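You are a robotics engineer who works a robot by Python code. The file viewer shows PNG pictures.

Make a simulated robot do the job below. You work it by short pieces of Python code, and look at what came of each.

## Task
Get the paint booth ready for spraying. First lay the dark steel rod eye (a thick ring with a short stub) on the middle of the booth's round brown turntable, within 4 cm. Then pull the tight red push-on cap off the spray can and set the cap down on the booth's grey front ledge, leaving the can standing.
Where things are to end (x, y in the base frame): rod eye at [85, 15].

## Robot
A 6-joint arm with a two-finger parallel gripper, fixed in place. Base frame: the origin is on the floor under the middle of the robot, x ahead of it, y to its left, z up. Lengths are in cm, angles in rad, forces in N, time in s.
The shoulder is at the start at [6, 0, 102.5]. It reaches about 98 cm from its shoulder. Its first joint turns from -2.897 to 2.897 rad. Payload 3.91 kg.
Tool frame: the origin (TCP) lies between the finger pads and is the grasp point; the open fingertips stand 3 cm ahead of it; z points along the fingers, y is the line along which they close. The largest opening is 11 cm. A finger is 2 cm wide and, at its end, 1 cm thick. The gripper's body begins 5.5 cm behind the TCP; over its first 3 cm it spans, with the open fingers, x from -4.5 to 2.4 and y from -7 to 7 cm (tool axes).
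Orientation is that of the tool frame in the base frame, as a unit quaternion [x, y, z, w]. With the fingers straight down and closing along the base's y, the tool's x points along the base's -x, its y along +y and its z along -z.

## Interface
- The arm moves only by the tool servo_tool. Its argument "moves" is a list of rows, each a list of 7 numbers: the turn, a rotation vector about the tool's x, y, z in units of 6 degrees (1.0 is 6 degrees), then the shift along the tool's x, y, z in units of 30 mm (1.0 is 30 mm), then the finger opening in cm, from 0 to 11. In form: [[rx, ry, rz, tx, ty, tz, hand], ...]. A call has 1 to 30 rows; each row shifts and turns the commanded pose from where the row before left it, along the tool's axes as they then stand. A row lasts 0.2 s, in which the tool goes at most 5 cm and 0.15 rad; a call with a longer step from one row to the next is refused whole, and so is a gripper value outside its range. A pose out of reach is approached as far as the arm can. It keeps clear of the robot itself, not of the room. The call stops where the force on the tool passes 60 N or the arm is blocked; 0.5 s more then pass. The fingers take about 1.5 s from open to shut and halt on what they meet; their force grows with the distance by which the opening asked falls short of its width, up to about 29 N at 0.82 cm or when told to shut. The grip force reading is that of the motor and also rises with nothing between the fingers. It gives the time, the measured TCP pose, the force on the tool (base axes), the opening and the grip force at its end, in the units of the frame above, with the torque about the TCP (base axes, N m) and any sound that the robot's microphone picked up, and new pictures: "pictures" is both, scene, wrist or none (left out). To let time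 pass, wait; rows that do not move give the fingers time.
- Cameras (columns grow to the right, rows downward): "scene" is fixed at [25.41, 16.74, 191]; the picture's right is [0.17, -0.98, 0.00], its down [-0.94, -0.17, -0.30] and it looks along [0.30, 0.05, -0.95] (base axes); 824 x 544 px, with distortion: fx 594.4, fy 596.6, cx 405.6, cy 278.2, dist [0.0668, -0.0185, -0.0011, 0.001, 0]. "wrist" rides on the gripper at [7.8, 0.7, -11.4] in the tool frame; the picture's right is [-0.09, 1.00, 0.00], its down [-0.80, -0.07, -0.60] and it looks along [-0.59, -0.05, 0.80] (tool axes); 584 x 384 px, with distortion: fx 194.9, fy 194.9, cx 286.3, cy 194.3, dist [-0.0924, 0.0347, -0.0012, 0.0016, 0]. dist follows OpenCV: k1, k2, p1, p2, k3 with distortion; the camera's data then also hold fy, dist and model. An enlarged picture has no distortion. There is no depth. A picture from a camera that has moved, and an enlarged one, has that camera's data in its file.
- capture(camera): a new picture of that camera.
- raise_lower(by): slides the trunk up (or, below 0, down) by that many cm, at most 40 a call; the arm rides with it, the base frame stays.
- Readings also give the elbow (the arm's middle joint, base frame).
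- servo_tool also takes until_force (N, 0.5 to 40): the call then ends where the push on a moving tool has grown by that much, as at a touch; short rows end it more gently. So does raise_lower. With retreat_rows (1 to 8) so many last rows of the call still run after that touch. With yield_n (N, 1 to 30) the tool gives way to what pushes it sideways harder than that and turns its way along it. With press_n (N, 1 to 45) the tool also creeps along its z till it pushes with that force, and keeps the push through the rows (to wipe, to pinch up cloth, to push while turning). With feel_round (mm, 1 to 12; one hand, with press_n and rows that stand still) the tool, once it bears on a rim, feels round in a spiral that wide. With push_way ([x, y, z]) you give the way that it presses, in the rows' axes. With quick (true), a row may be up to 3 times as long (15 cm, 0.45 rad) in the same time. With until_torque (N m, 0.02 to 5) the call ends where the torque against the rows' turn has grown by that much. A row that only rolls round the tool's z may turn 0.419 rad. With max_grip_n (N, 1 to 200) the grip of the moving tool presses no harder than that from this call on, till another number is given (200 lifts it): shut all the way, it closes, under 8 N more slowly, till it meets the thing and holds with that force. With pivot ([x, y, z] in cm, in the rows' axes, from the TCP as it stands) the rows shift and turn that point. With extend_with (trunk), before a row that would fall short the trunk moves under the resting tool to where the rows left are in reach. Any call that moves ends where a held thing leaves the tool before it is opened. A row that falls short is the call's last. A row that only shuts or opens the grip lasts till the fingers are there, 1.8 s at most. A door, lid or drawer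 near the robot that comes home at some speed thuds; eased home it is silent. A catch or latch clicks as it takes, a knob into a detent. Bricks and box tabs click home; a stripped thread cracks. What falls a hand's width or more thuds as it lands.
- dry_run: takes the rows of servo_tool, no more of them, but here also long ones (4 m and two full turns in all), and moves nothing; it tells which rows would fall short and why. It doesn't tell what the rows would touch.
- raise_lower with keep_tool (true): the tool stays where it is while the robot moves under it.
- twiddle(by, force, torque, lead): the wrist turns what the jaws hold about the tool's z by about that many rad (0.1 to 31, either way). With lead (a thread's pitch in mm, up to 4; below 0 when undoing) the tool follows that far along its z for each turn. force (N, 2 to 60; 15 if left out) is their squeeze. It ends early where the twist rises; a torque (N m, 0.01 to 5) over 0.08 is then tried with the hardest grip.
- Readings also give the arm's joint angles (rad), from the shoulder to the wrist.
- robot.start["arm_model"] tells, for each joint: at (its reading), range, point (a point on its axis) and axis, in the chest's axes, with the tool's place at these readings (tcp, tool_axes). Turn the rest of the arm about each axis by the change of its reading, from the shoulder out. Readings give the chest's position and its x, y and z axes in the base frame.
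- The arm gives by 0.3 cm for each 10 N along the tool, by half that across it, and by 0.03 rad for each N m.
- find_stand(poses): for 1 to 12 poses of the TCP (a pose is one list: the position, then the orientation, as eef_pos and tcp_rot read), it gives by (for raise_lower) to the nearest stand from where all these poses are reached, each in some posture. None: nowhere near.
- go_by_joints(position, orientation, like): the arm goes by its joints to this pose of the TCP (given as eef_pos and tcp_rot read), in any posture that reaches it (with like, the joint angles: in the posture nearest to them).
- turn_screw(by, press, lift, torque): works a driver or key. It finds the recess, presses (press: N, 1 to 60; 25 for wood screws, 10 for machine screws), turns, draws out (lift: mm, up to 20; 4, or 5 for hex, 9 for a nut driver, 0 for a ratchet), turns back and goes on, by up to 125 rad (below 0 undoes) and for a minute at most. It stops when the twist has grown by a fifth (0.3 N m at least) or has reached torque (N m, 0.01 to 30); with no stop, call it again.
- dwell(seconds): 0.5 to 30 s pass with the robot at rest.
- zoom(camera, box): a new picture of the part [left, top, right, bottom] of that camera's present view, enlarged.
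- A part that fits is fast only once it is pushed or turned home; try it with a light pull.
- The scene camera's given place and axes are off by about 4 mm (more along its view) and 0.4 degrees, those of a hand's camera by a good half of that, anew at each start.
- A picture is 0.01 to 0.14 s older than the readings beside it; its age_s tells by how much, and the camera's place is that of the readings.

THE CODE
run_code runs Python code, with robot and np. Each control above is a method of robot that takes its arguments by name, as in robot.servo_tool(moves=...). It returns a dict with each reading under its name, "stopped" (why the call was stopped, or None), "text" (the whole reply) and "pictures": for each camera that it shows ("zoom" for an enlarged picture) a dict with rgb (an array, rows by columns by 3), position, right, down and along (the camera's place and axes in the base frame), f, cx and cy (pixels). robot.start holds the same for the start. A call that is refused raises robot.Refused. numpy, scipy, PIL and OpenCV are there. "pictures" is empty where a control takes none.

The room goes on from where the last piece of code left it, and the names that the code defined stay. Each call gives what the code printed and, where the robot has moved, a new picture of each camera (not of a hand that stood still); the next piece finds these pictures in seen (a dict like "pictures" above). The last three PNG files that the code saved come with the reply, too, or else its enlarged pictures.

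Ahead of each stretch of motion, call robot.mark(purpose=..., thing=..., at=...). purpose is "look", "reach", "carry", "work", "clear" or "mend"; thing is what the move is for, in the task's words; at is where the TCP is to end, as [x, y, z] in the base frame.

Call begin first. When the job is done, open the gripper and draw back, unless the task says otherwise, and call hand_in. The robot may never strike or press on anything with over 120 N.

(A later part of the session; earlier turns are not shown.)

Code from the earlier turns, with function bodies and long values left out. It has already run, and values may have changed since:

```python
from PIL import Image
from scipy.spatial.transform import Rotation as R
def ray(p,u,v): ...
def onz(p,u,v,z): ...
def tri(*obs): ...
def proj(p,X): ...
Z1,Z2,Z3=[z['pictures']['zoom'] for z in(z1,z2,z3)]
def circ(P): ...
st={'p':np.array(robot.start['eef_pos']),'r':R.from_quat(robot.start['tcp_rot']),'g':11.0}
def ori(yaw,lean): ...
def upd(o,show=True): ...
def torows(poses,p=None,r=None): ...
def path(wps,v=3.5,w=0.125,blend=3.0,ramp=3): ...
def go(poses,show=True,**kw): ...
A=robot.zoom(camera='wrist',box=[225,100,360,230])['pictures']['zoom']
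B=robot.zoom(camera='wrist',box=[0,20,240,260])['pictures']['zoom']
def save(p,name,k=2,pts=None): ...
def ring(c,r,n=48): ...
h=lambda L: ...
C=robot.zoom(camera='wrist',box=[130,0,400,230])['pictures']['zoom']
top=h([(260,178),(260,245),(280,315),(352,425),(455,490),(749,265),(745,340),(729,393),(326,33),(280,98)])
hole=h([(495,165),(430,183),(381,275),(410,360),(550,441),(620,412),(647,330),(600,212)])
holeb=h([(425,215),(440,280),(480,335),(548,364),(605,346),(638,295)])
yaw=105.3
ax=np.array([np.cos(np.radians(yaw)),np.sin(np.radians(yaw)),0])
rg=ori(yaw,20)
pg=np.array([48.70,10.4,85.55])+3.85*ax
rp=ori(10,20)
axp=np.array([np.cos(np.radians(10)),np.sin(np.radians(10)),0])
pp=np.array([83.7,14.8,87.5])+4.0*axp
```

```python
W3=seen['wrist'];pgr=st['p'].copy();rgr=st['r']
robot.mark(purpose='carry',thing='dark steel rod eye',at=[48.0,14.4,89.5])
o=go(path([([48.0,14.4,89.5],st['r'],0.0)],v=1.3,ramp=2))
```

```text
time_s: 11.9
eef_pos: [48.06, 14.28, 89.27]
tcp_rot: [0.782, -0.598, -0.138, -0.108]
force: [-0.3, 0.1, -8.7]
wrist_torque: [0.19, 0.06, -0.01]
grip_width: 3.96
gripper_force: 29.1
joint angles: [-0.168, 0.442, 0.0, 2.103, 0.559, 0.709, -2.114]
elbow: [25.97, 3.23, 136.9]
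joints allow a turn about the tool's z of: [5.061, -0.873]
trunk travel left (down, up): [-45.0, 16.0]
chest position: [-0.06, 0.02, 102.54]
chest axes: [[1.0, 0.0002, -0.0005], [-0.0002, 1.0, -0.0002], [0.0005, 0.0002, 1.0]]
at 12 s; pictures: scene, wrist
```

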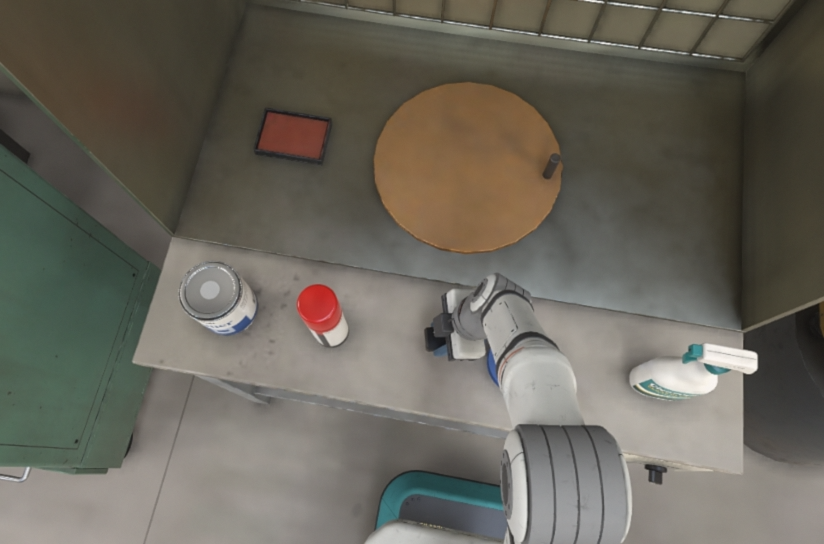

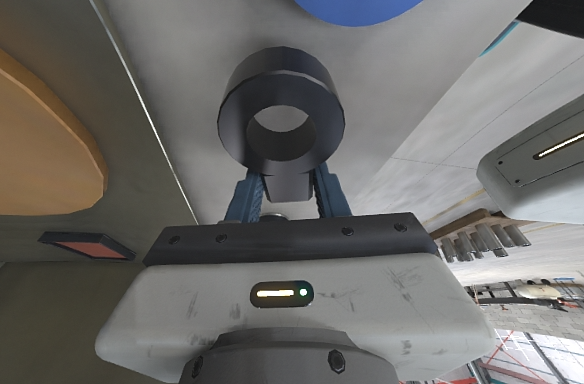

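```python
tt=h([(2,36),(243,192),(438,345),(542,462),(587,540),(591,596),(572,640),(530,665),(470,681),(398,685),(303,681),(194,664),(60,638)])
for z in(84,84.5,85,85.5,86): print(z,circ([onz(B,u,v,z) for u,v in tt]))
rp=R.from_euler('z',-95,degrees=True)*rgr
pa=np.array([87.5,15.5,91.5])
robot.mark(purpose='carry',thing='dark steel rod eye',at=pa.tolist())
ps=path([([56,14.6,93],R.from_euler('z',-20,degrees=True)*rgr,0.0),(pa,rp,0.0)],v=3,w=0.115)
print(len(ps),robot.dry_run(moves=torows(ps))['text'])
o=go(ps)
```

```text
84 (array([85.12, 15.38]), np.float64(19.13), np.float64(0.11))
84.5 (array([84.06, 15.07]), np.float64(18.61), np.float64(0.11))
85 (array([83.01, 14.75]), np.float64(18.08), np.float64(0.1))
85.5 (array([81.95, 14.44]), np.float64(17.56), np.float64(0.1))
86 (array([80.9 , 14.13]), np.float64(17.03), np.float64(0.1))
18 every row is in reach
time_s: 16.6
eef_pos: [87.35, 15.51, 91.74]
tcp_rot: [-0.082, 0.981, 0.011, 0.174]
force: [0.5, 0.2, -8.6]
wrist_torque: [0.02, -0.23, -0.02]
grip_width: 3.96
gripper_force: 29.1
joint angles: [-0.19, 1.194, 0.0, 0.552, -0.016, 1.044, 0.028]
elbow: [43.9, 7.12, 113.59]
joints allow a turn about the tool's z of: [2.967, -2.967]
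trunk travel left (down, up): [-45.0, 16.0]
chest position: [0.06, 0.03, 102.52]
chest axes: [[1.0, 0.0001, -0.0012], [-0.0001, 1.0, -0.0002], [0.0012, 0.0002, 1.0]]
at 17 s; pictures: scene, wrist
```

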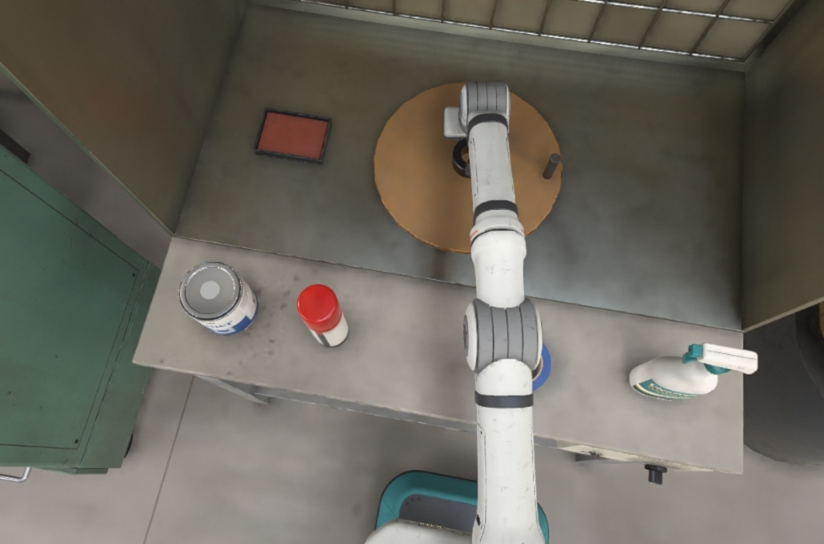

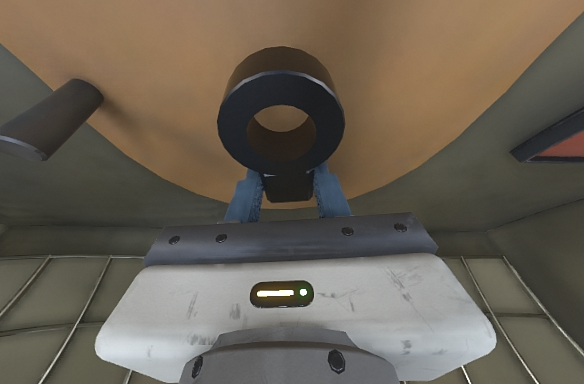

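```python
robot.mark(purpose='carry',thing='dark steel rod eye',at=[87.6,15.55,87.8])
zs_=[91.25,90.75,90.25,89.75,89.25,88.85,88.55,88.3,88.1,87.9,87.7,87.5,87.3,87.1]
p0=st['p'].copy()
ps=[(np.array([p0[0]+0.25*min(1,(i+1)/5),p0[1],z]),rp,0.0) for i,z in enumerate(zs_)]
o=go(ps,until_force=6)
```

```text
time_s: 19.8
eef_pos: [87.71, 15.34, 87.98]
tcp_rot: [-0.086, 0.981, 0.015, 0.171]
force: [-0.7, 0.4, -4.6]
wrist_torque: [0.12, 0.13, 0.0]
grip_width: 3.96
gripper_force: 29.2
joint angles: [-0.185, 1.255, 0.0, 0.525, -0.005, 1.018, 0.012]
elbow: [44.35, 7.14, 111.12]
joints allow a turn about the tool's z of: [2.967, -2.967]
trunk travel left (down, up): [-45.0, 16.0]
chest position: [0.03, 0.02, 102.52]
chest axes: [[1.0, 0.0001, -0.0009], [-0.0001, 1.0, -0.0001], [0.0009, 0.0001, 1.0]]
stopped in row 13: the force on the tool changed by as much as was asked; the commanded pose now lies on the row's line, as far along as the tool got
at 20 s; pictures: scene, wrist
```

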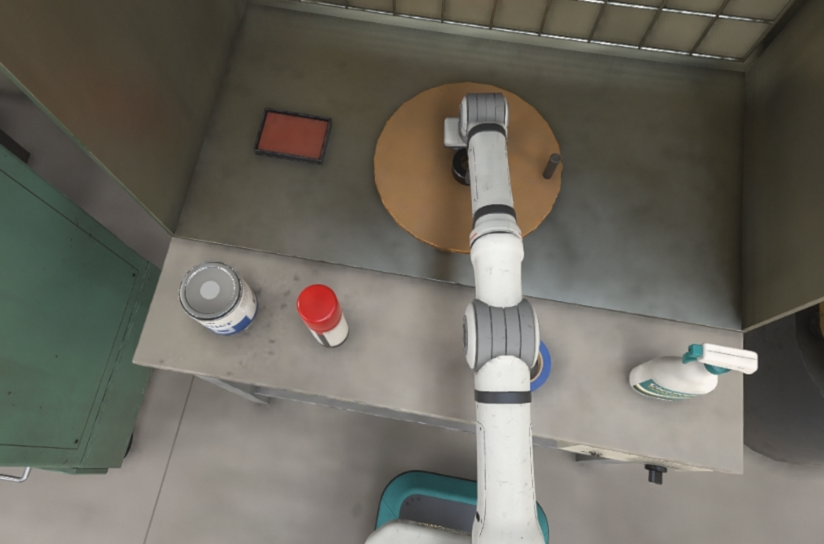

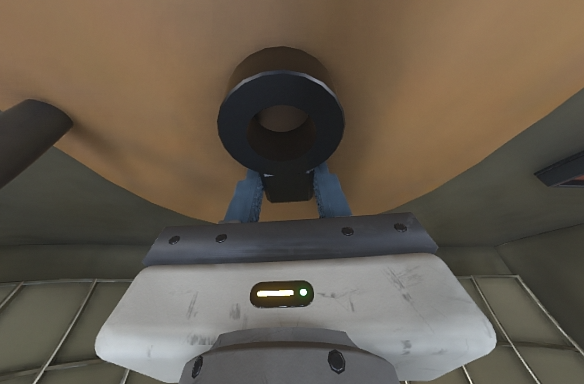

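```python
robot.mark(purpose='clear',thing='dark steel rod eye',at=[86,15.1,94])
st['g']=7.0
p1=st['p']+[0,0,-0.1]
o=go([(p1,st['r'],0.0),(p1,st['r'],7.0)],show=False);print(o['force'],o['grip_width'],o['stopped'])
rc=ori(10,0)
robot.mark(purpose='reach',thing='red push-on cap of the spray can',at=[47.1,35.0,108])
ps=path([([86.2,15.1,95],st['r'],7.0),([60,28.5,108],ori(10,6),10.0),([47.1,35.0,108],rc,10.0)])
o=go(ps)
```

```text
[0.1, 0.5, -0.2] 7.0 None
time_s: 25.7
eef_pos: [47.3, 34.97, 108.0]
tcp_rot: [-0.086, 0.996, 0.001, -0.003]
force: [-0.1, 0.1, 0.2]
wrist_torque: [-0.01, 0.0, -0.01]
grip_width: 9.9
gripper_force: 0.1
joint angles: [-0.702, 0.377, 0.0, 1.562, 0.003, 1.206, 0.527]
elbow: [19.74, 11.63, 138.15]
joints allow a turn about the tool's z of: [2.443, -3.491]
trunk travel left (down, up): [-45.0, 16.0]
chest position: [0.01, -0.04, 102.63]
chest axes: [[1.0, 0.0, -0.0004], [0.0, 1.0, 0.0], [0.0004, 0.0, 1.0]]
at 26 s; pictures: scene, wrist
```

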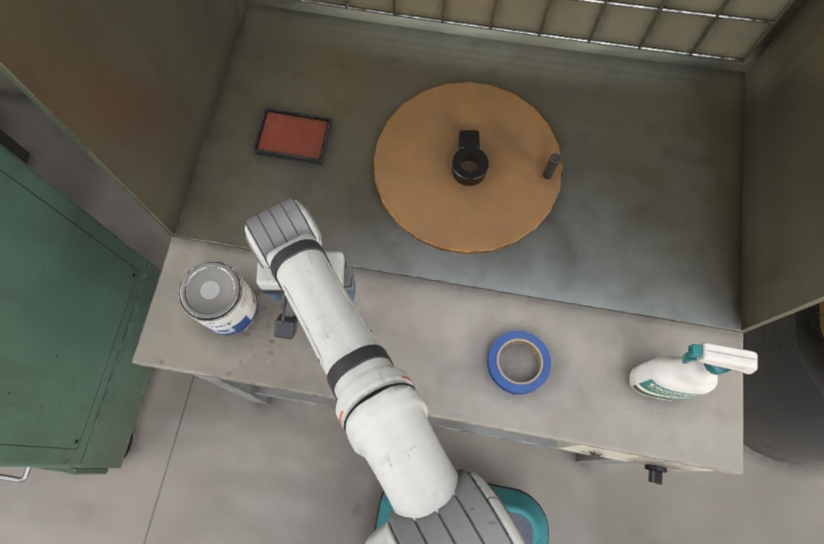

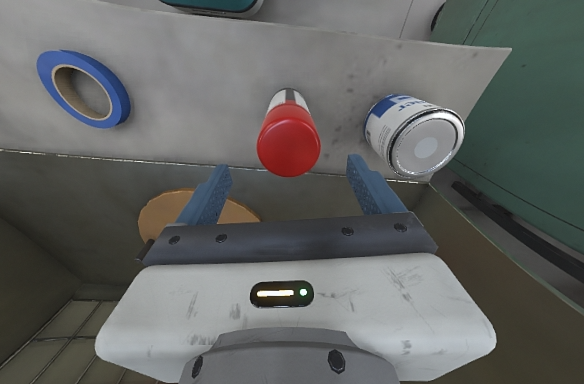

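```python
E=robot.zoom(camera='wrist',box=[230,80,350,185])['pictures']['zoom']
F=robot.zoom(camera='scene',box=[360,70,580,260])['pictures']['zoom']
cc=[47.15,34.9]
save(E,'a.png',2,np.r_[ring(cc+[101],3.2),ring(cc+[96],3.25),ring(cc+[82],3.25)])
save(Z1,'b.png',2,np.r_[ring([47.19,34.58,101],3.2),ring([47.19,34.58,96],3.25),ring([47.19,34.58,82],3.25)])
save(F,'c.png',1,np.r_[ring([85,15,87.2],4),[[85,15,87.2]]])
```

```text
at 26 s; pictures: a.png, b.png, c.png
```

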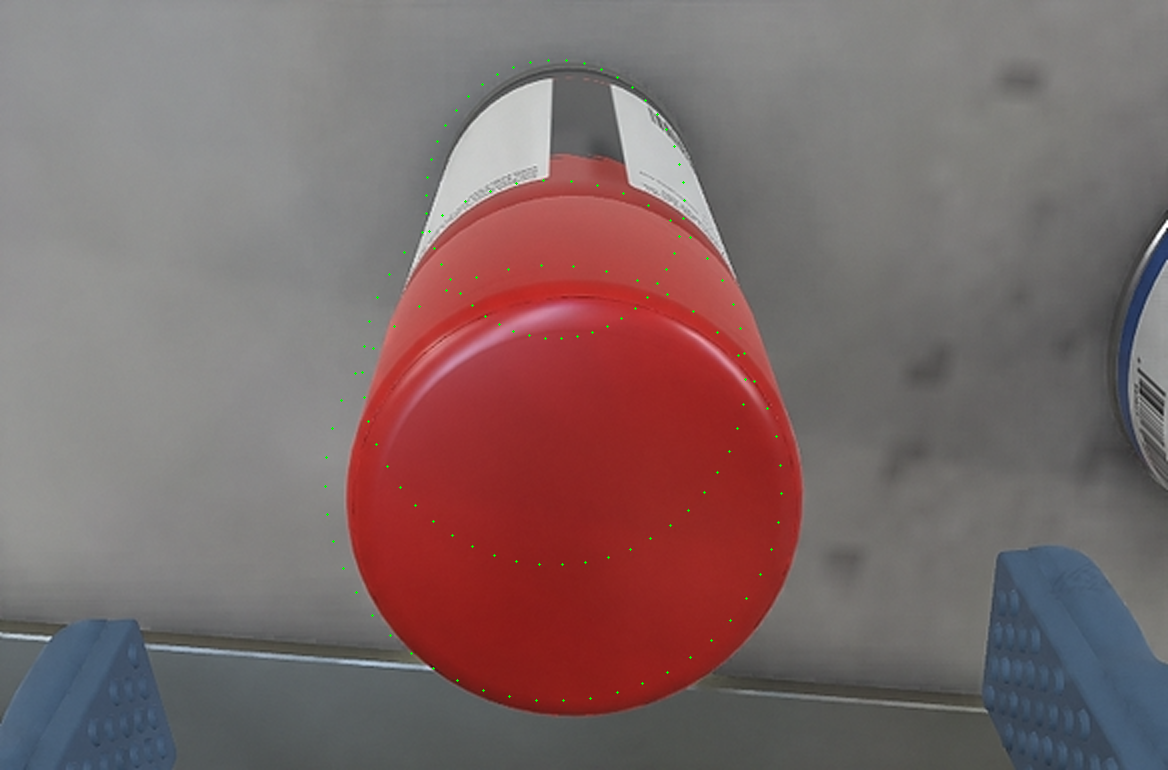

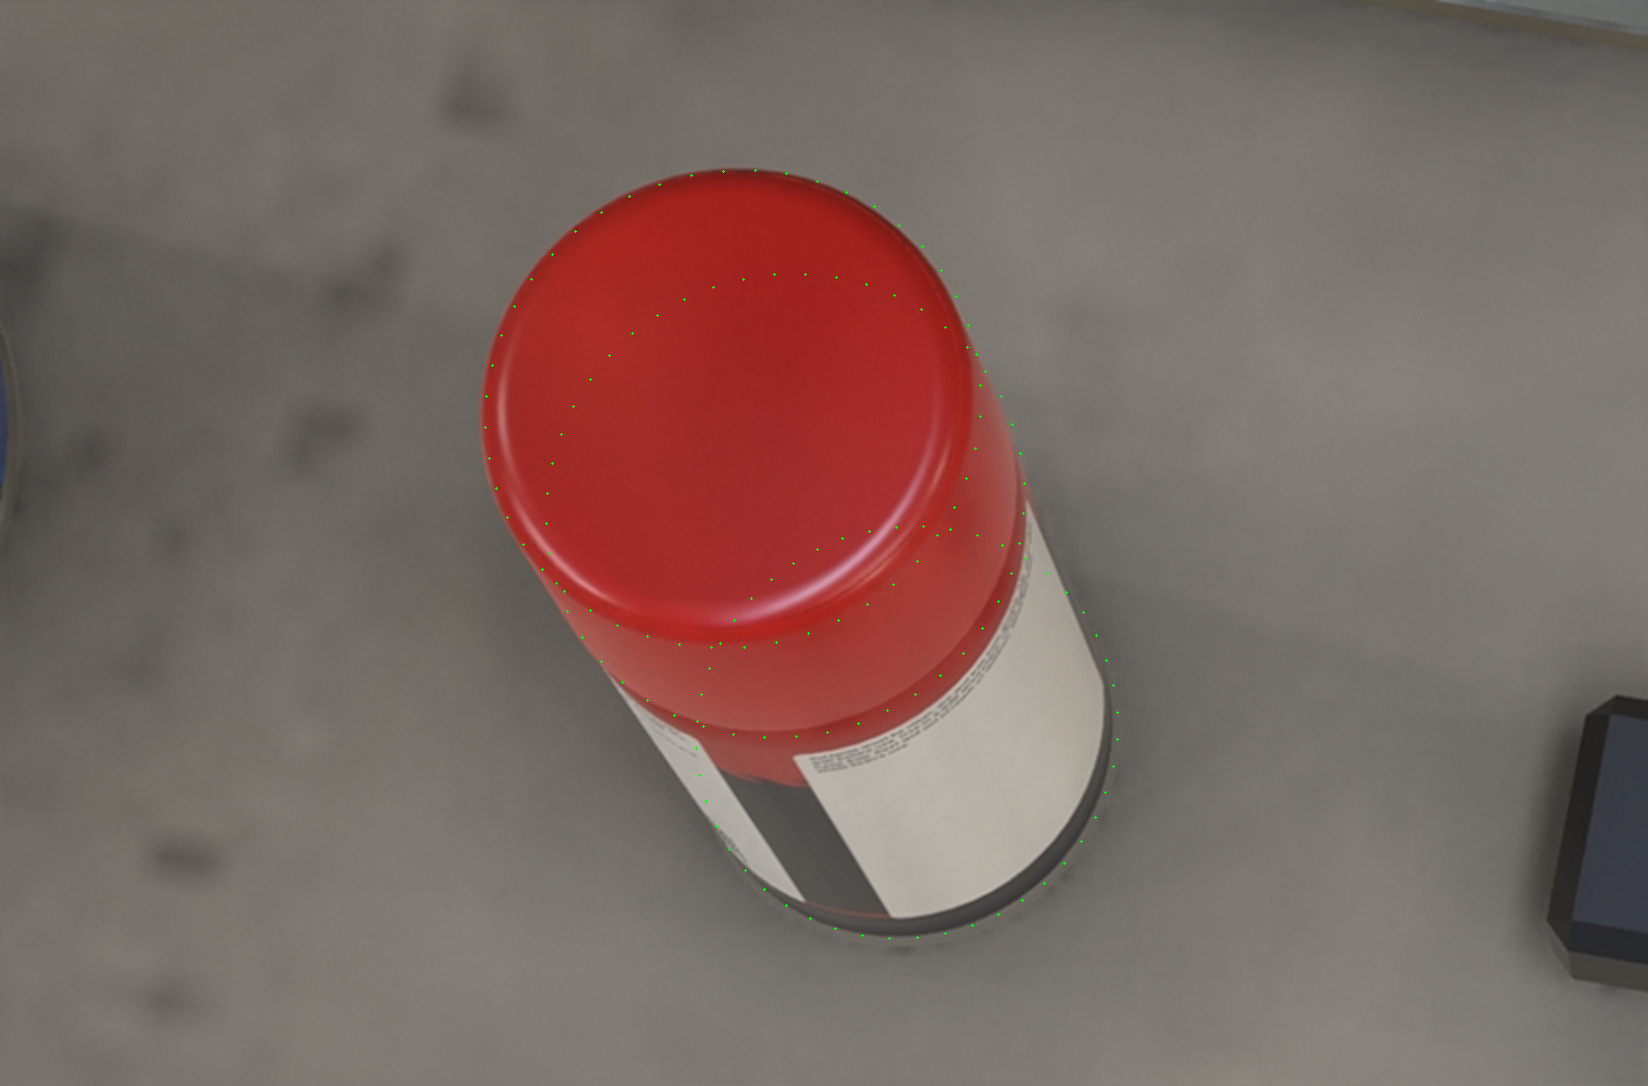

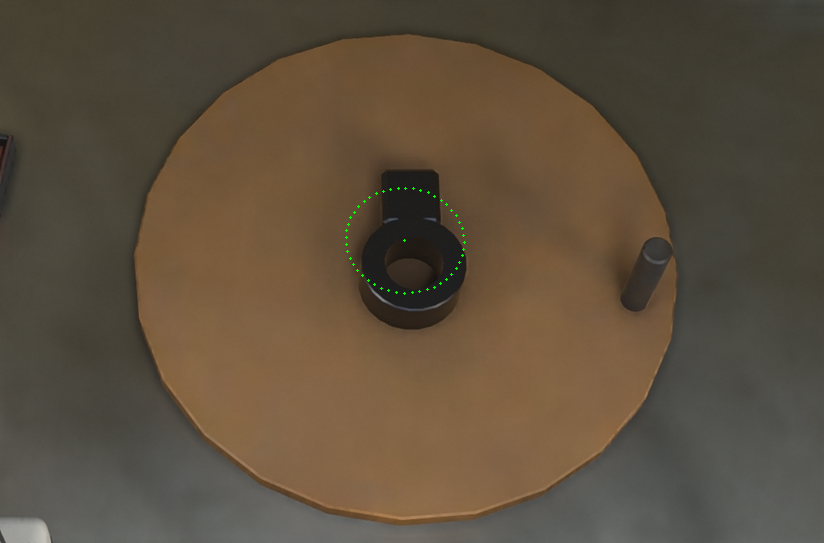

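```python
robot.mark(purpose='reach',thing='red push-on cap of the spray can',at=[47.2,35.15,100.3])
o=go(path([([47.25,35.15,100.3],rc,9.0)],v=2.5))
```

```text
time_s: 27.5
eef_pos: [47.37, 35.0, 100.24]
tcp_rot: [-0.086, 0.996, -0.004, 0.001]
force: [-0.2, 0.3, -0.3]
wrist_torque: [-0.02, 0.03, -0.02]
grip_width: 8.9
gripper_force: 0.0
joint angles: [-0.707, 0.447, 0.0, 1.676, -0.009, 1.021, 0.539]
elbow: [21.79, 13.38, 137.15]
joints allow a turn about the tool's z of: [2.443, -3.491]
trunk travel left (down, up): [-45.0, 16.0]
chest position: [-0.01, -0.03, 102.63]
chest axes: [[1.0, 0.0, -0.0001], [0.0, 1.0, -0.0001], [0.0001, 0.0001, 1.0]]
at 28 s; pictures: scene, wrist
```

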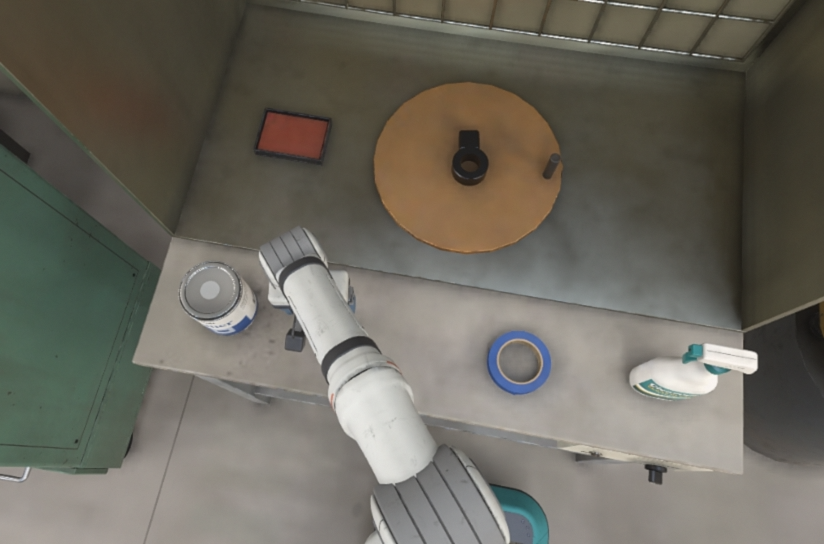

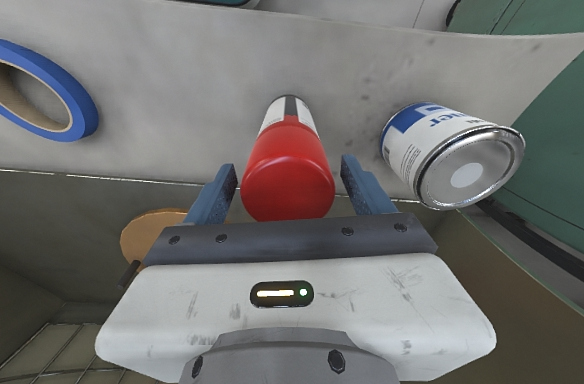

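```python
robot.mark(purpose='work',thing='red push-on cap of the spray can',at=[47.37,35.0,101.3])
o=upd(robot.servo_tool(moves=[[0,0,0,0,0,0,6.9],[0,0,0,0,0,0,0],[0,0,0,0,0,0,0]]));st['g']=0.0
G0=robot.zoom(camera='wrist',box=[220,80,360,230])['pictures']['zoom'];pcap=st['p'].copy();rcap=st['r']
if 5.8<o['grip_width']<6.8:
    o=upd(robot.servo_tool(moves=[[0,0,0,0,0,-0.2/3,0]]*5+[[0]*7]*2))
G1=robot.zoom(camera='wrist',box=[220,80,360,230])['pictures']['zoom']
Image.fromarray(np.hstack([G0['rgb'],G1['rgb']])).save('a.png')
```

```text
time_s: 28.9
eef_pos: [47.27, 34.99, 100.5]
tcp_rot: [-0.086, 0.996, -0.004, 0.001]
force: [-0.8, -1.1, 0.4]
mean force: [0.1, -0.13, 0.43]
wrist_torque: [0.01, 0.02, 0.0]
grip_width: 6.44
gripper_force: 28.7
joint angles: [-0.707, 0.445, 0.0, 1.676, -0.007, 1.023, 0.539]
elbow: [21.79, 13.38, 137.15]
joints allow a turn about the tool's z of: [2.443, -3.491]
trunk travel left (down, up): [-45.0, 16.0]
chest position: [-0.01, -0.04, 102.63]
chest axes: [[1.0, 0.0, -0.0001], [0.0, 1.0, 0.0], [0.0001, 0.0, 1.0]]
time_s: 30.4
eef_pos: [47.29, 35.21, 101.45]
tcp_rot: [-0.086, 0.996, -0.004, 0.001]
force: [0.2, -0.1, -4.4]
mean force: [-0.08, 0.21, -3.8]
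wrist_torque: [0.01, -0.04, -0.01]
grip_width: 6.44
gripper_force: 29.0
joint angles: [-0.709, 0.436, 0.0, 1.66, -0.007, 1.047, 0.541]
elbow: [21.36, 13.02, 137.26]
joints allow a turn about the tool's z of: [2.443, -3.491]
trunk travel left (down, up): [-45.0, 16.0]
chest position: [0.02, -0.02, 102.63]
chest axes: [[1.0, 0.0, -0.0004], [0.0, 1.0, -0.0003], [0.0004, 0.0003, 1.0]]
at 30 s; pictures: scene, wrist, a.png
```

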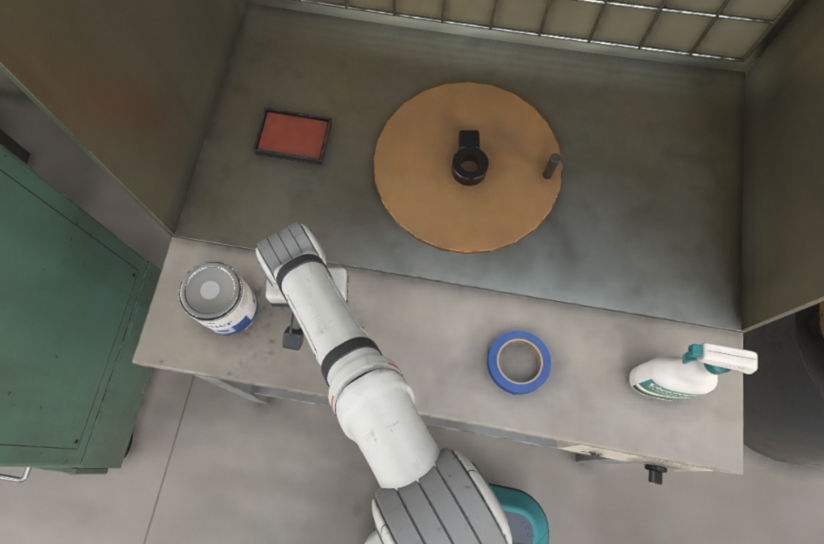

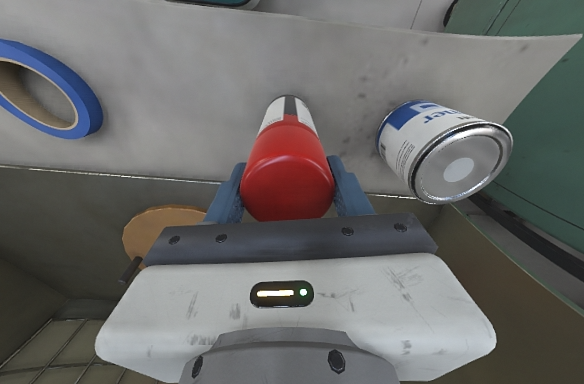

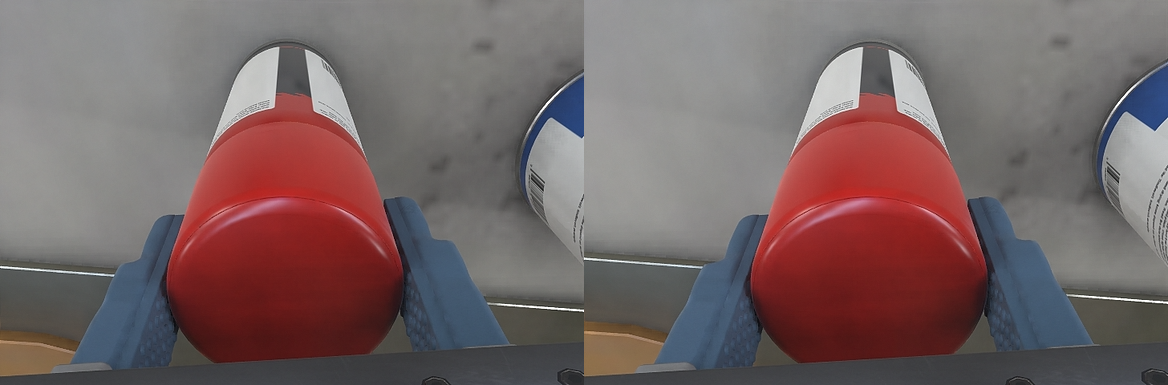

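```python
robot.mark(purpose='work',thing='red push-on cap of the spray can',at=[47.3,34.8,100.5])
o=upd(robot.servo_tool(moves=[[0,0,0,0,0,d/3,0] for d in(0.4,0.4,0.2,0.15)]+[[0]*7]*2),False);print(o['eef_pos'],o['force'],o.get('mean force'),o['wrist_torque'])
# turn about tool x; pivot on the cap's lower rim, on the -y side; +y side rises
o=upd(robot.servo_tool(moves=[[-1/6,0,0,0,0,0,0]]*4+[[0]*7]*2,pivot=[0,-3.2,4.2]))
G2=robot.zoom(camera='wrist',box=[220,80,360,230])['pictures']['zoom']
Image.fromarray(np.hstack([G0['rgb'],G2['rgb']])).save('a.png')
```

```text
[47.27, 35.24, 100.4] [0.9, -0.2, 1.2] [1.27, 0.23, 0.18] [0.01, -0.1, -0.02]
time_s: 33.0
eef_pos: [47.32, 34.75, 100.57]
tcp_rot: [-0.086, 0.996, 0.027, -0.003]
force: [0.2, -1.4, -0.8]
mean force: [-0.33, -1.35, -0.83]
wrist_torque: [-0.34, -0.04, 0.0]
grip_width: 6.44
gripper_force: 28.7
joint angles: [-0.681, 0.429, 0.0, 1.698, 0.059, 0.991, 0.476]
elbow: [21.77, 12.77, 137.28]
joints allow a turn about the tool's z of: [2.443, -3.491]
trunk travel left (down, up): [-45.0, 16.0]
chest position: [-0.01, -0.03, 102.63]
chest axes: [[1.0, 0.0, -0.0001], [0.0, 1.0, -0.0001], [0.0001, 0.0001, 1.0]]
at 33 s; pictures: scene, wrist, a.png
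```

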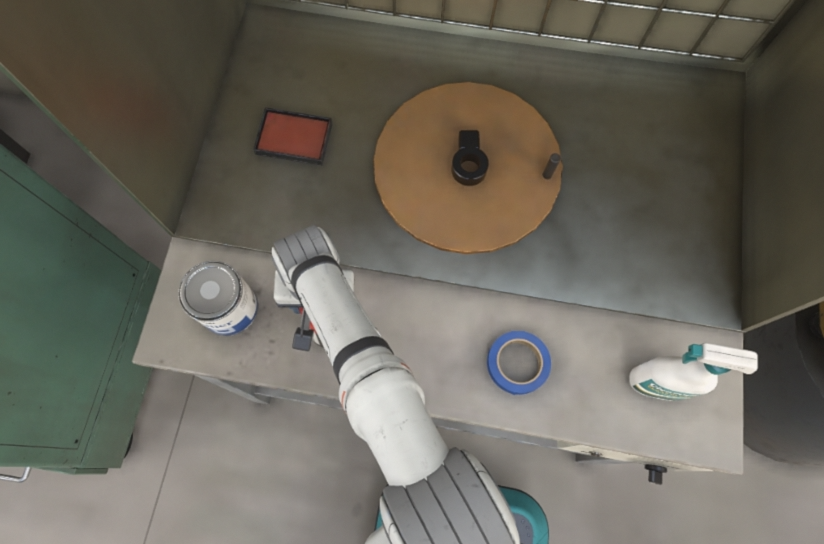

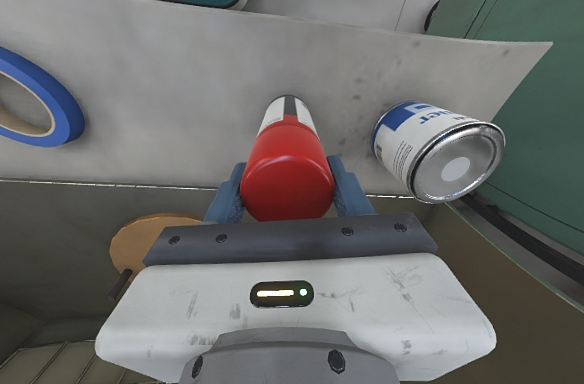

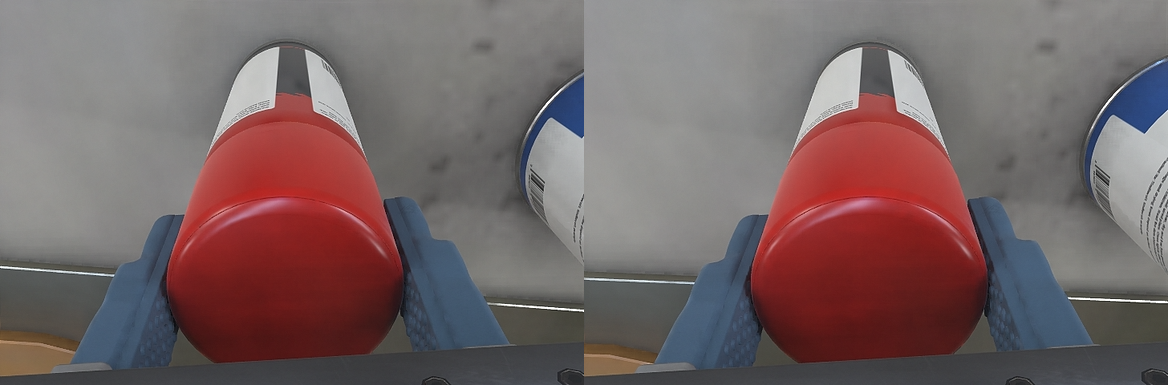

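```python
robot.mark(purpose='work',thing='red push-on cap of the spray can',at=[47.2,35.5,100.5])
o=upd(robot.servo_tool(moves=[[0]*7]*2+[[0,0,0,0,0.15/3,0,0]]*6+[[0]*7]*2,press_n=12))
G2=robot.zoom(camera='wrist',box=[220,80,360,230])['pictures']['zoom']
Image.fromarray(np.hstack([G0['rgb'],G2['rgb']])).save('a.png')
```

```text
time_s: 35.2
eef_pos: [47.12, 35.63, 100.57]
tcp_rot: [-0.086, 0.996, 0.019, -0.002]
force: [0.3, -3.7, 8.0]
mean force: [0.15, -3.19, 7.88]
wrist_torque: [-0.93, -0.12, -0.01]
grip_width: 6.44
gripper_force: 28.7
joint angles: [-0.702, 0.443, 0.0, 1.677, 0.04, 1.002, 0.508]
elbow: [21.54, 13.09, 137.14]
joints allow a turn about the tool's z of: [2.443, -3.491]
trunk travel left (down, up): [-45.0, 16.0]
chest position: [-0.06, -0.01, 102.44]
chest axes: [[1.0, 0.0, 0.0003], [0.0, 1.0, 0.0005], [-0.0003, -0.0005, 1.0]]
at 35 s; pictures: scene, wrist, a.png
```

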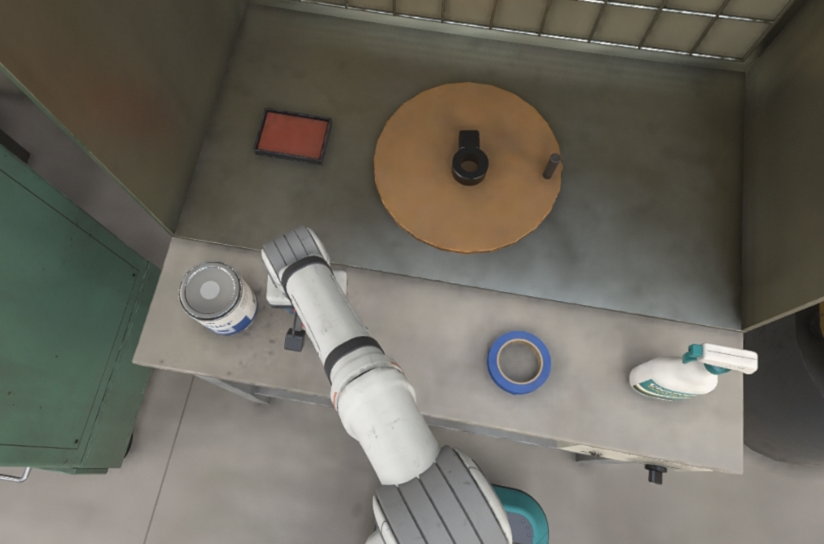

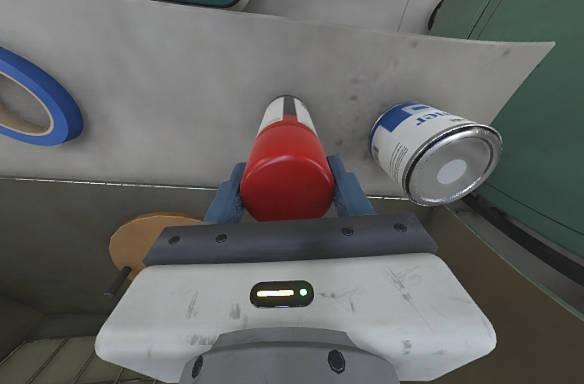

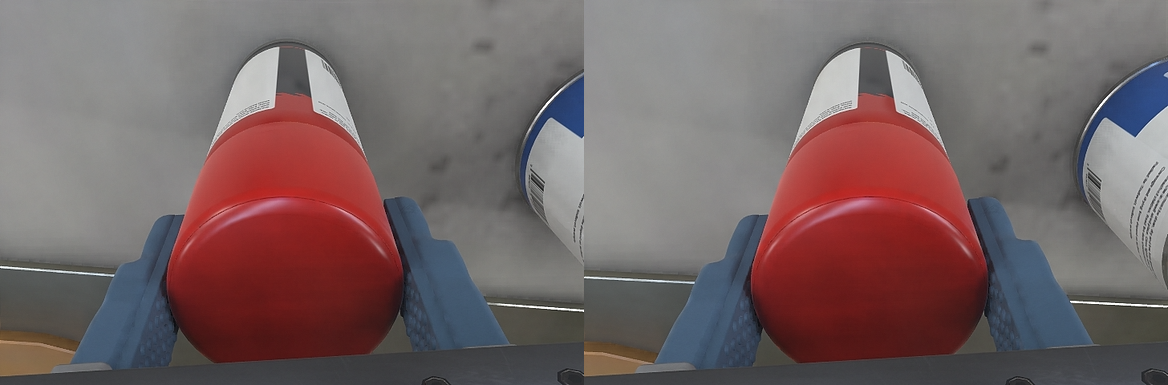

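```python
robot.mark(purpose='work',thing='red push-on cap of the spray can',at=[47.1,35.8,100.5])
o=upd(robot.servo_tool(moves=[[1/6,0,0,0,0,0,0]]*9+[[0]*7]*2,press_n=27,pivot=[0,0,2]))
G2=robot.zoom(camera='wrist',box=[220,80,360,230])['pictures']['zoom']
Image.fromarray(np.hstack([G0['rgb'],G2['rgb']])).save('a.png')
```

```text
time_s: 37.7
eef_pos: [46.96, 36.5, 100.21]
tcp_rot: [-0.087, 0.996, -0.018, 0.007]
force: [-0.9, 4.6, 21.6]
mean force: [-0.4, 3.88, 21.17]
wrist_torque: [1.53, 0.23, -0.05]
grip_width: 6.48
gripper_force: 29.2
joint angles: [-0.74, 0.471, 0.0, 1.639, -0.042, 1.045, 0.586]
elbow: [21.77, 14.64, 136.52]
joints allow a turn about the tool's z of: [2.269, -3.491]
trunk travel left (down, up): [-45.0, 16.0]
chest position: [-0.16, -0.02, 102.55]
chest axes: [[1.0, 0.0, 0.0011], [0.0, 1.0, 0.0005], [-0.0011, -0.0005, 1.0]]
at 38 s; pictures: scene, wrist, a.png
```

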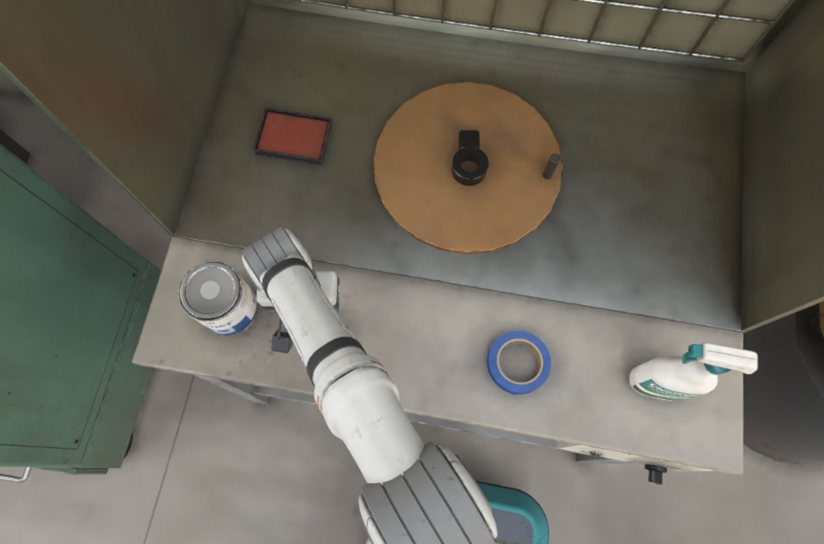

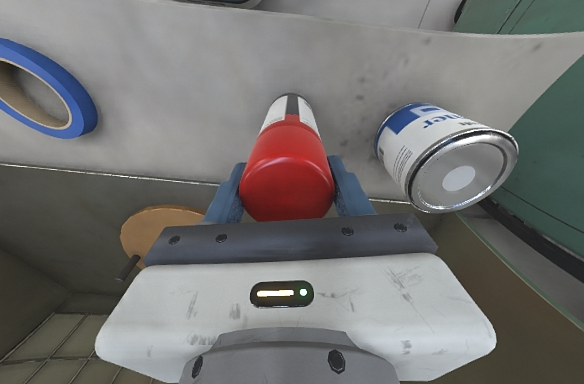

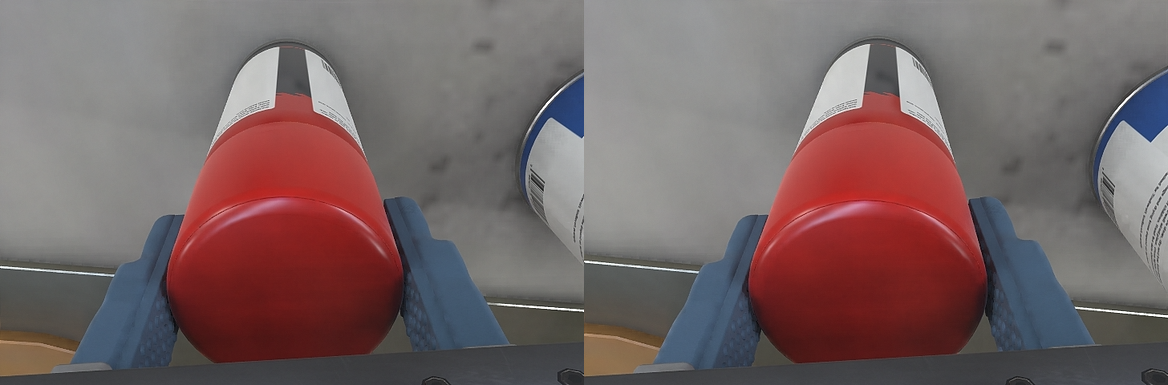

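```python
robot.mark(purpose='work',thing='red push-on cap of the spray can',at=[47.1,36.0,100.3])
o=upd(robot.servo_tool(moves=[[-1.25/6,0,0,0,0,-0.1/3,0]]*4+[[0]*7]*2,press_n=4,pivot=[0,0,2]))
print('tool z',st['r'].apply([0,0,1]))
G2=robot.zoom(camera='wrist',box=[220,80,360,230])['pictures']['zoom']
Image.fromarray(np.hstack([G0['rgb'],G2['rgb']])).save('a.png')
```

```text
time_s: 39.1
eef_pos: [47.02, 36.05, 100.28]
tcp_rot: [-0.087, 0.996, -0.003, 0.002]
force: [0.6, 0.6, -0.4]
mean force: [0.02, -0.09, -1.41]
wrist_torque: [-0.06, -0.13, 0.02]
grip_width: 6.44
gripper_force: 29.1
joint angles: [-0.723, 0.456, 0.0, 1.662, -0.009, 1.026, 0.555]
elbow: [21.87, 14.11, 137.0]
joints allow a turn about the tool's z of: [2.443, -3.491]
trunk travel left (down, up): [-45.0, 16.0]
chest position: [0.05, -0.09, 102.47]
chest axes: [[1.0, 0.0, -0.0001], [0.0, 1.0, -0.0001], [0.0001, 0.0001, 1.0]]
tool z [ 0.00450781 -0.00563026 -0.99997399]
at 39 s; pictures: scene, wrist, a.png
```

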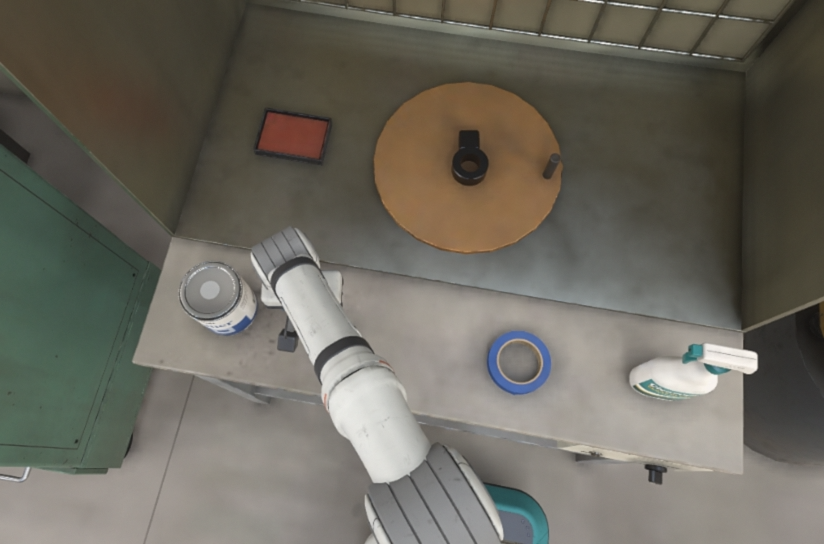

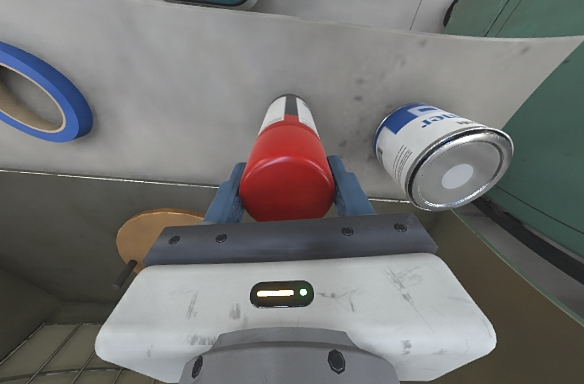

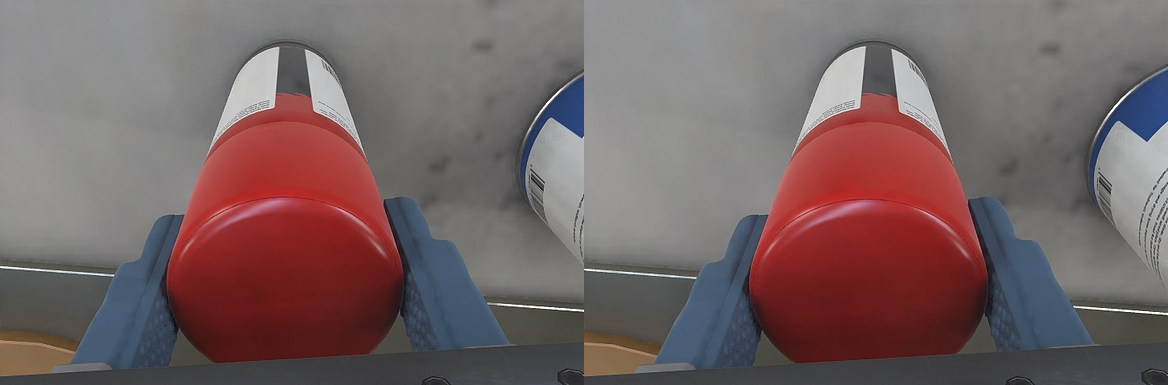

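```python
H=robot.zoom(camera='wrist',box=[235,100,345,185])['pictures']['zoom']
T=lambda P: st['p']+st['r'].apply(P)
save(H,'a.png',2,T(np.r_[ring([0,0,3],3.23),ring([0,0,4.2],3.23)]))
for nm,(u,v) in dict(caplow=(289,122),band=(289,93),base=(287,40),top=(289,198)).items():
    o_,d=ray(G0,u,v);ol=rcap.inv().apply(o_-pcap);dl=rcap.inv().apply(d)
    print(nm,[(xx,(ol+dl*(xx-ol[0])/dl[0]).round(2)[2]) for xx in(3.1,3.25,3.4)])
L=robot.zoom(camera='wrist',box=[60,150,200,215])['pictures']['zoom'];save(L,'b.png',2)
M=robot.zoom(camera='scene',box=[340,235,480,325])['pictures']['zoom'];save(M,'c.png',1)
```

```text
caplow [(3.1, np.float64(4.15)), (3.25, np.float64(3.65)), (3.4, np.float64(3.16))]
band [(3.1, np.float64(7.64)), (3.25, np.float64(7.03)), (3.4, np.float64(6.43))]
base [(3.1, np.float64(19.09)), (3.25, np.float64(18.12)), (3.4, np.float64(17.14))]
top [(3.1, np.float64(-1.34)), (3.25, np.float64(-1.66)), (3.4, np.float64(-1.98))]
at 39 s; pictures: a.png, b.png, c.png
```

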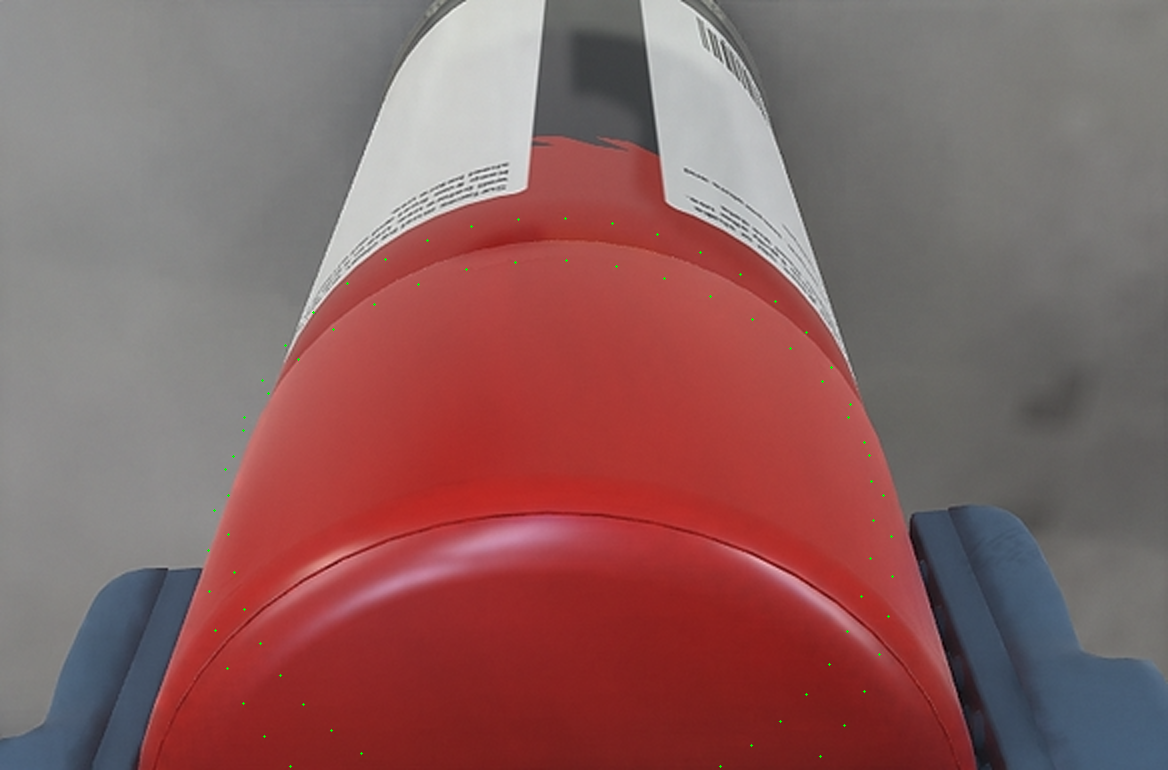

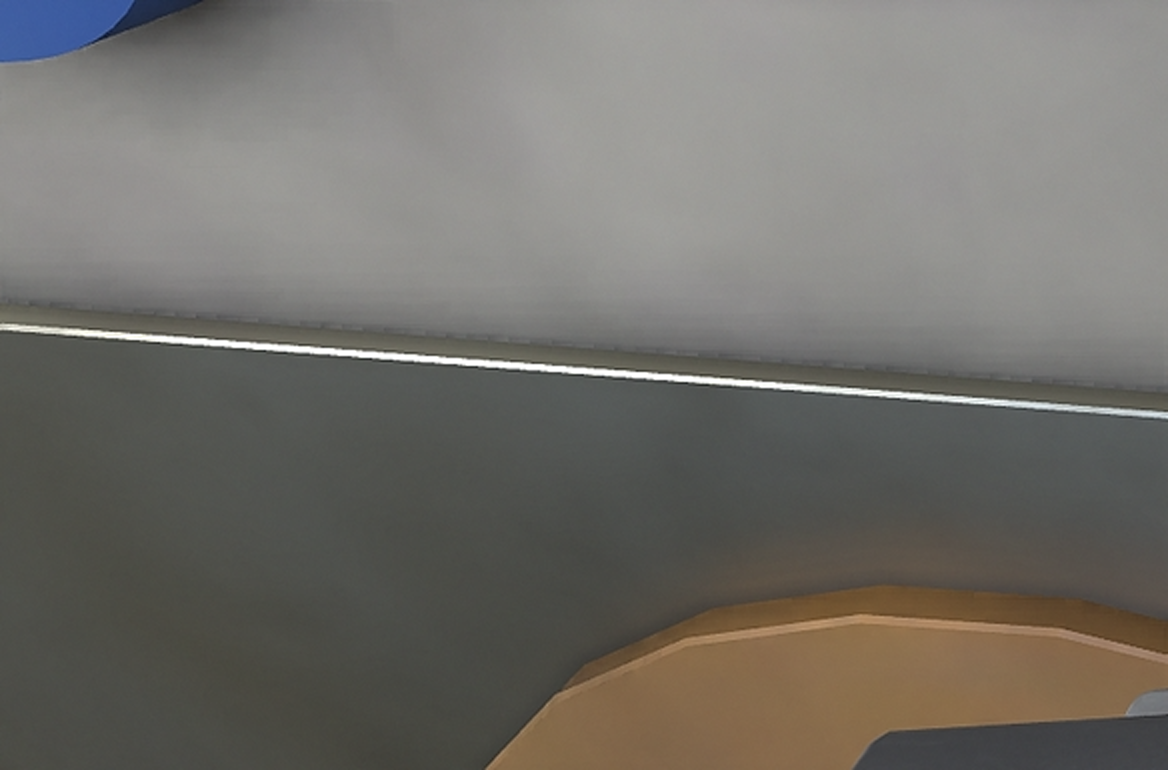

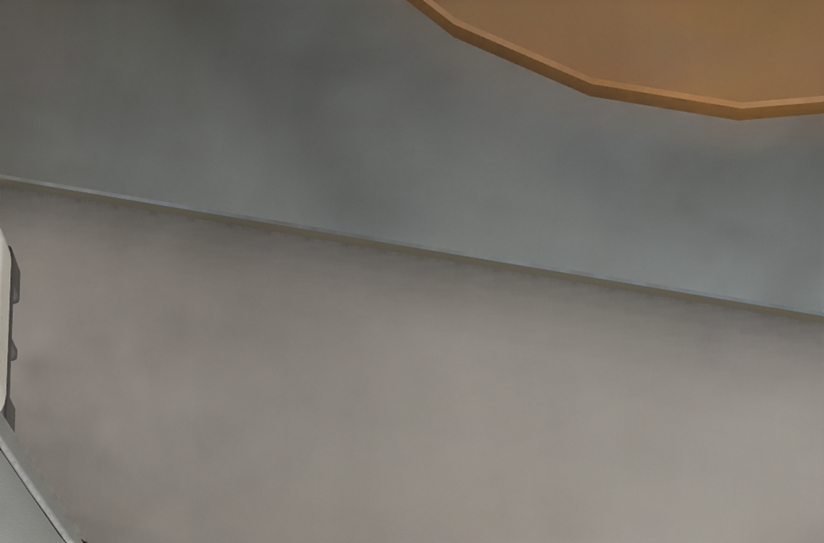

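```python
robot.mark(purpose='work',thing='red push-on cap of the spray can',at=[47.0,36.05,103.0])
o=upd(robot.servo_tool(moves=[[0,0,0,0,0,0,7.6],[0,0,0,0,0,-0.9/3,7.6],[0,0,0,0,0,-0.9/3,7.6],[0,0,0,0,0,0,7.6],[0]*7,[0]*7]))
G3=robot.zoom(camera='wrist',box=[220,80,360,230])['pictures']['zoom'];pcap2=st['p'].copy()
if 5.8<o['grip_width']<6.8:
    o=upd(robot.servo_tool(moves=[[0,0,0,0,0,-0.2/3,0]]*4+[[0]*7]*2))
G4=robot.zoom(camera='wrist',box=[220,80,360,230])['pictures']['zoom']
Image.fromarray(np.hstack([G3['rgb'],G4['rgb']])).save('a.png')
```

```text
time_s: 41.4
eef_pos: [47.07, 36.12, 101.98]
tcp_rot: [-0.086, 0.996, -0.003, 0.001]
force: [0.6, 0.5, 0.5]
mean force: [-0.1, 0.41, 0.1]
wrist_torque: [0.02, 0.02, 0.01]
grip_width: 6.42
gripper_force: 29.1
joint angles: [-0.724, 0.44, 0.0, 1.637, -0.007, 1.065, 0.553]
elbow: [21.2, 13.27, 137.22]
joints allow a turn about the tool's z of: [2.443, -3.491]
trunk travel left (down, up): [-45.0, 16.0]
chest position: [0.04, -0.09, 102.47]
chest axes: [[1.0, 0.0, 0.0], [0.0, 1.0, -0.0001], [0.0, 0.0001, 1.0]]
time_s: 42.7
eef_pos: [47.04, 36.09, 102.77]
tcp_rot: [-0.086, 0.996, -0.003, 0.001]
force: [-0.5, 0.3, -4.7]
mean force: [-0.29, -0.37, -4.15]
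wrist_torque: [0.02, -0.04, 0.01]
grip_width: 6.42
gripper_force: 28.8
joint angles: [-0.723, 0.429, 0.0, 1.63, -0.007, 1.082, 0.552]
elbow: [21.22, 13.37, 137.23]
joints allow a turn about the tool's z of: [2.443, -3.491]
trunk travel left (down, up): [-45.0, 16.0]
chest position: [0.07, -0.08, 102.47]
chest axes: [[1.0, 0.0, -0.0003], [0.0, 1.0, -0.0002], [0.0003, 0.0002, 1.0]]
at 43 s; pictures: scene, wrist, a.png
```

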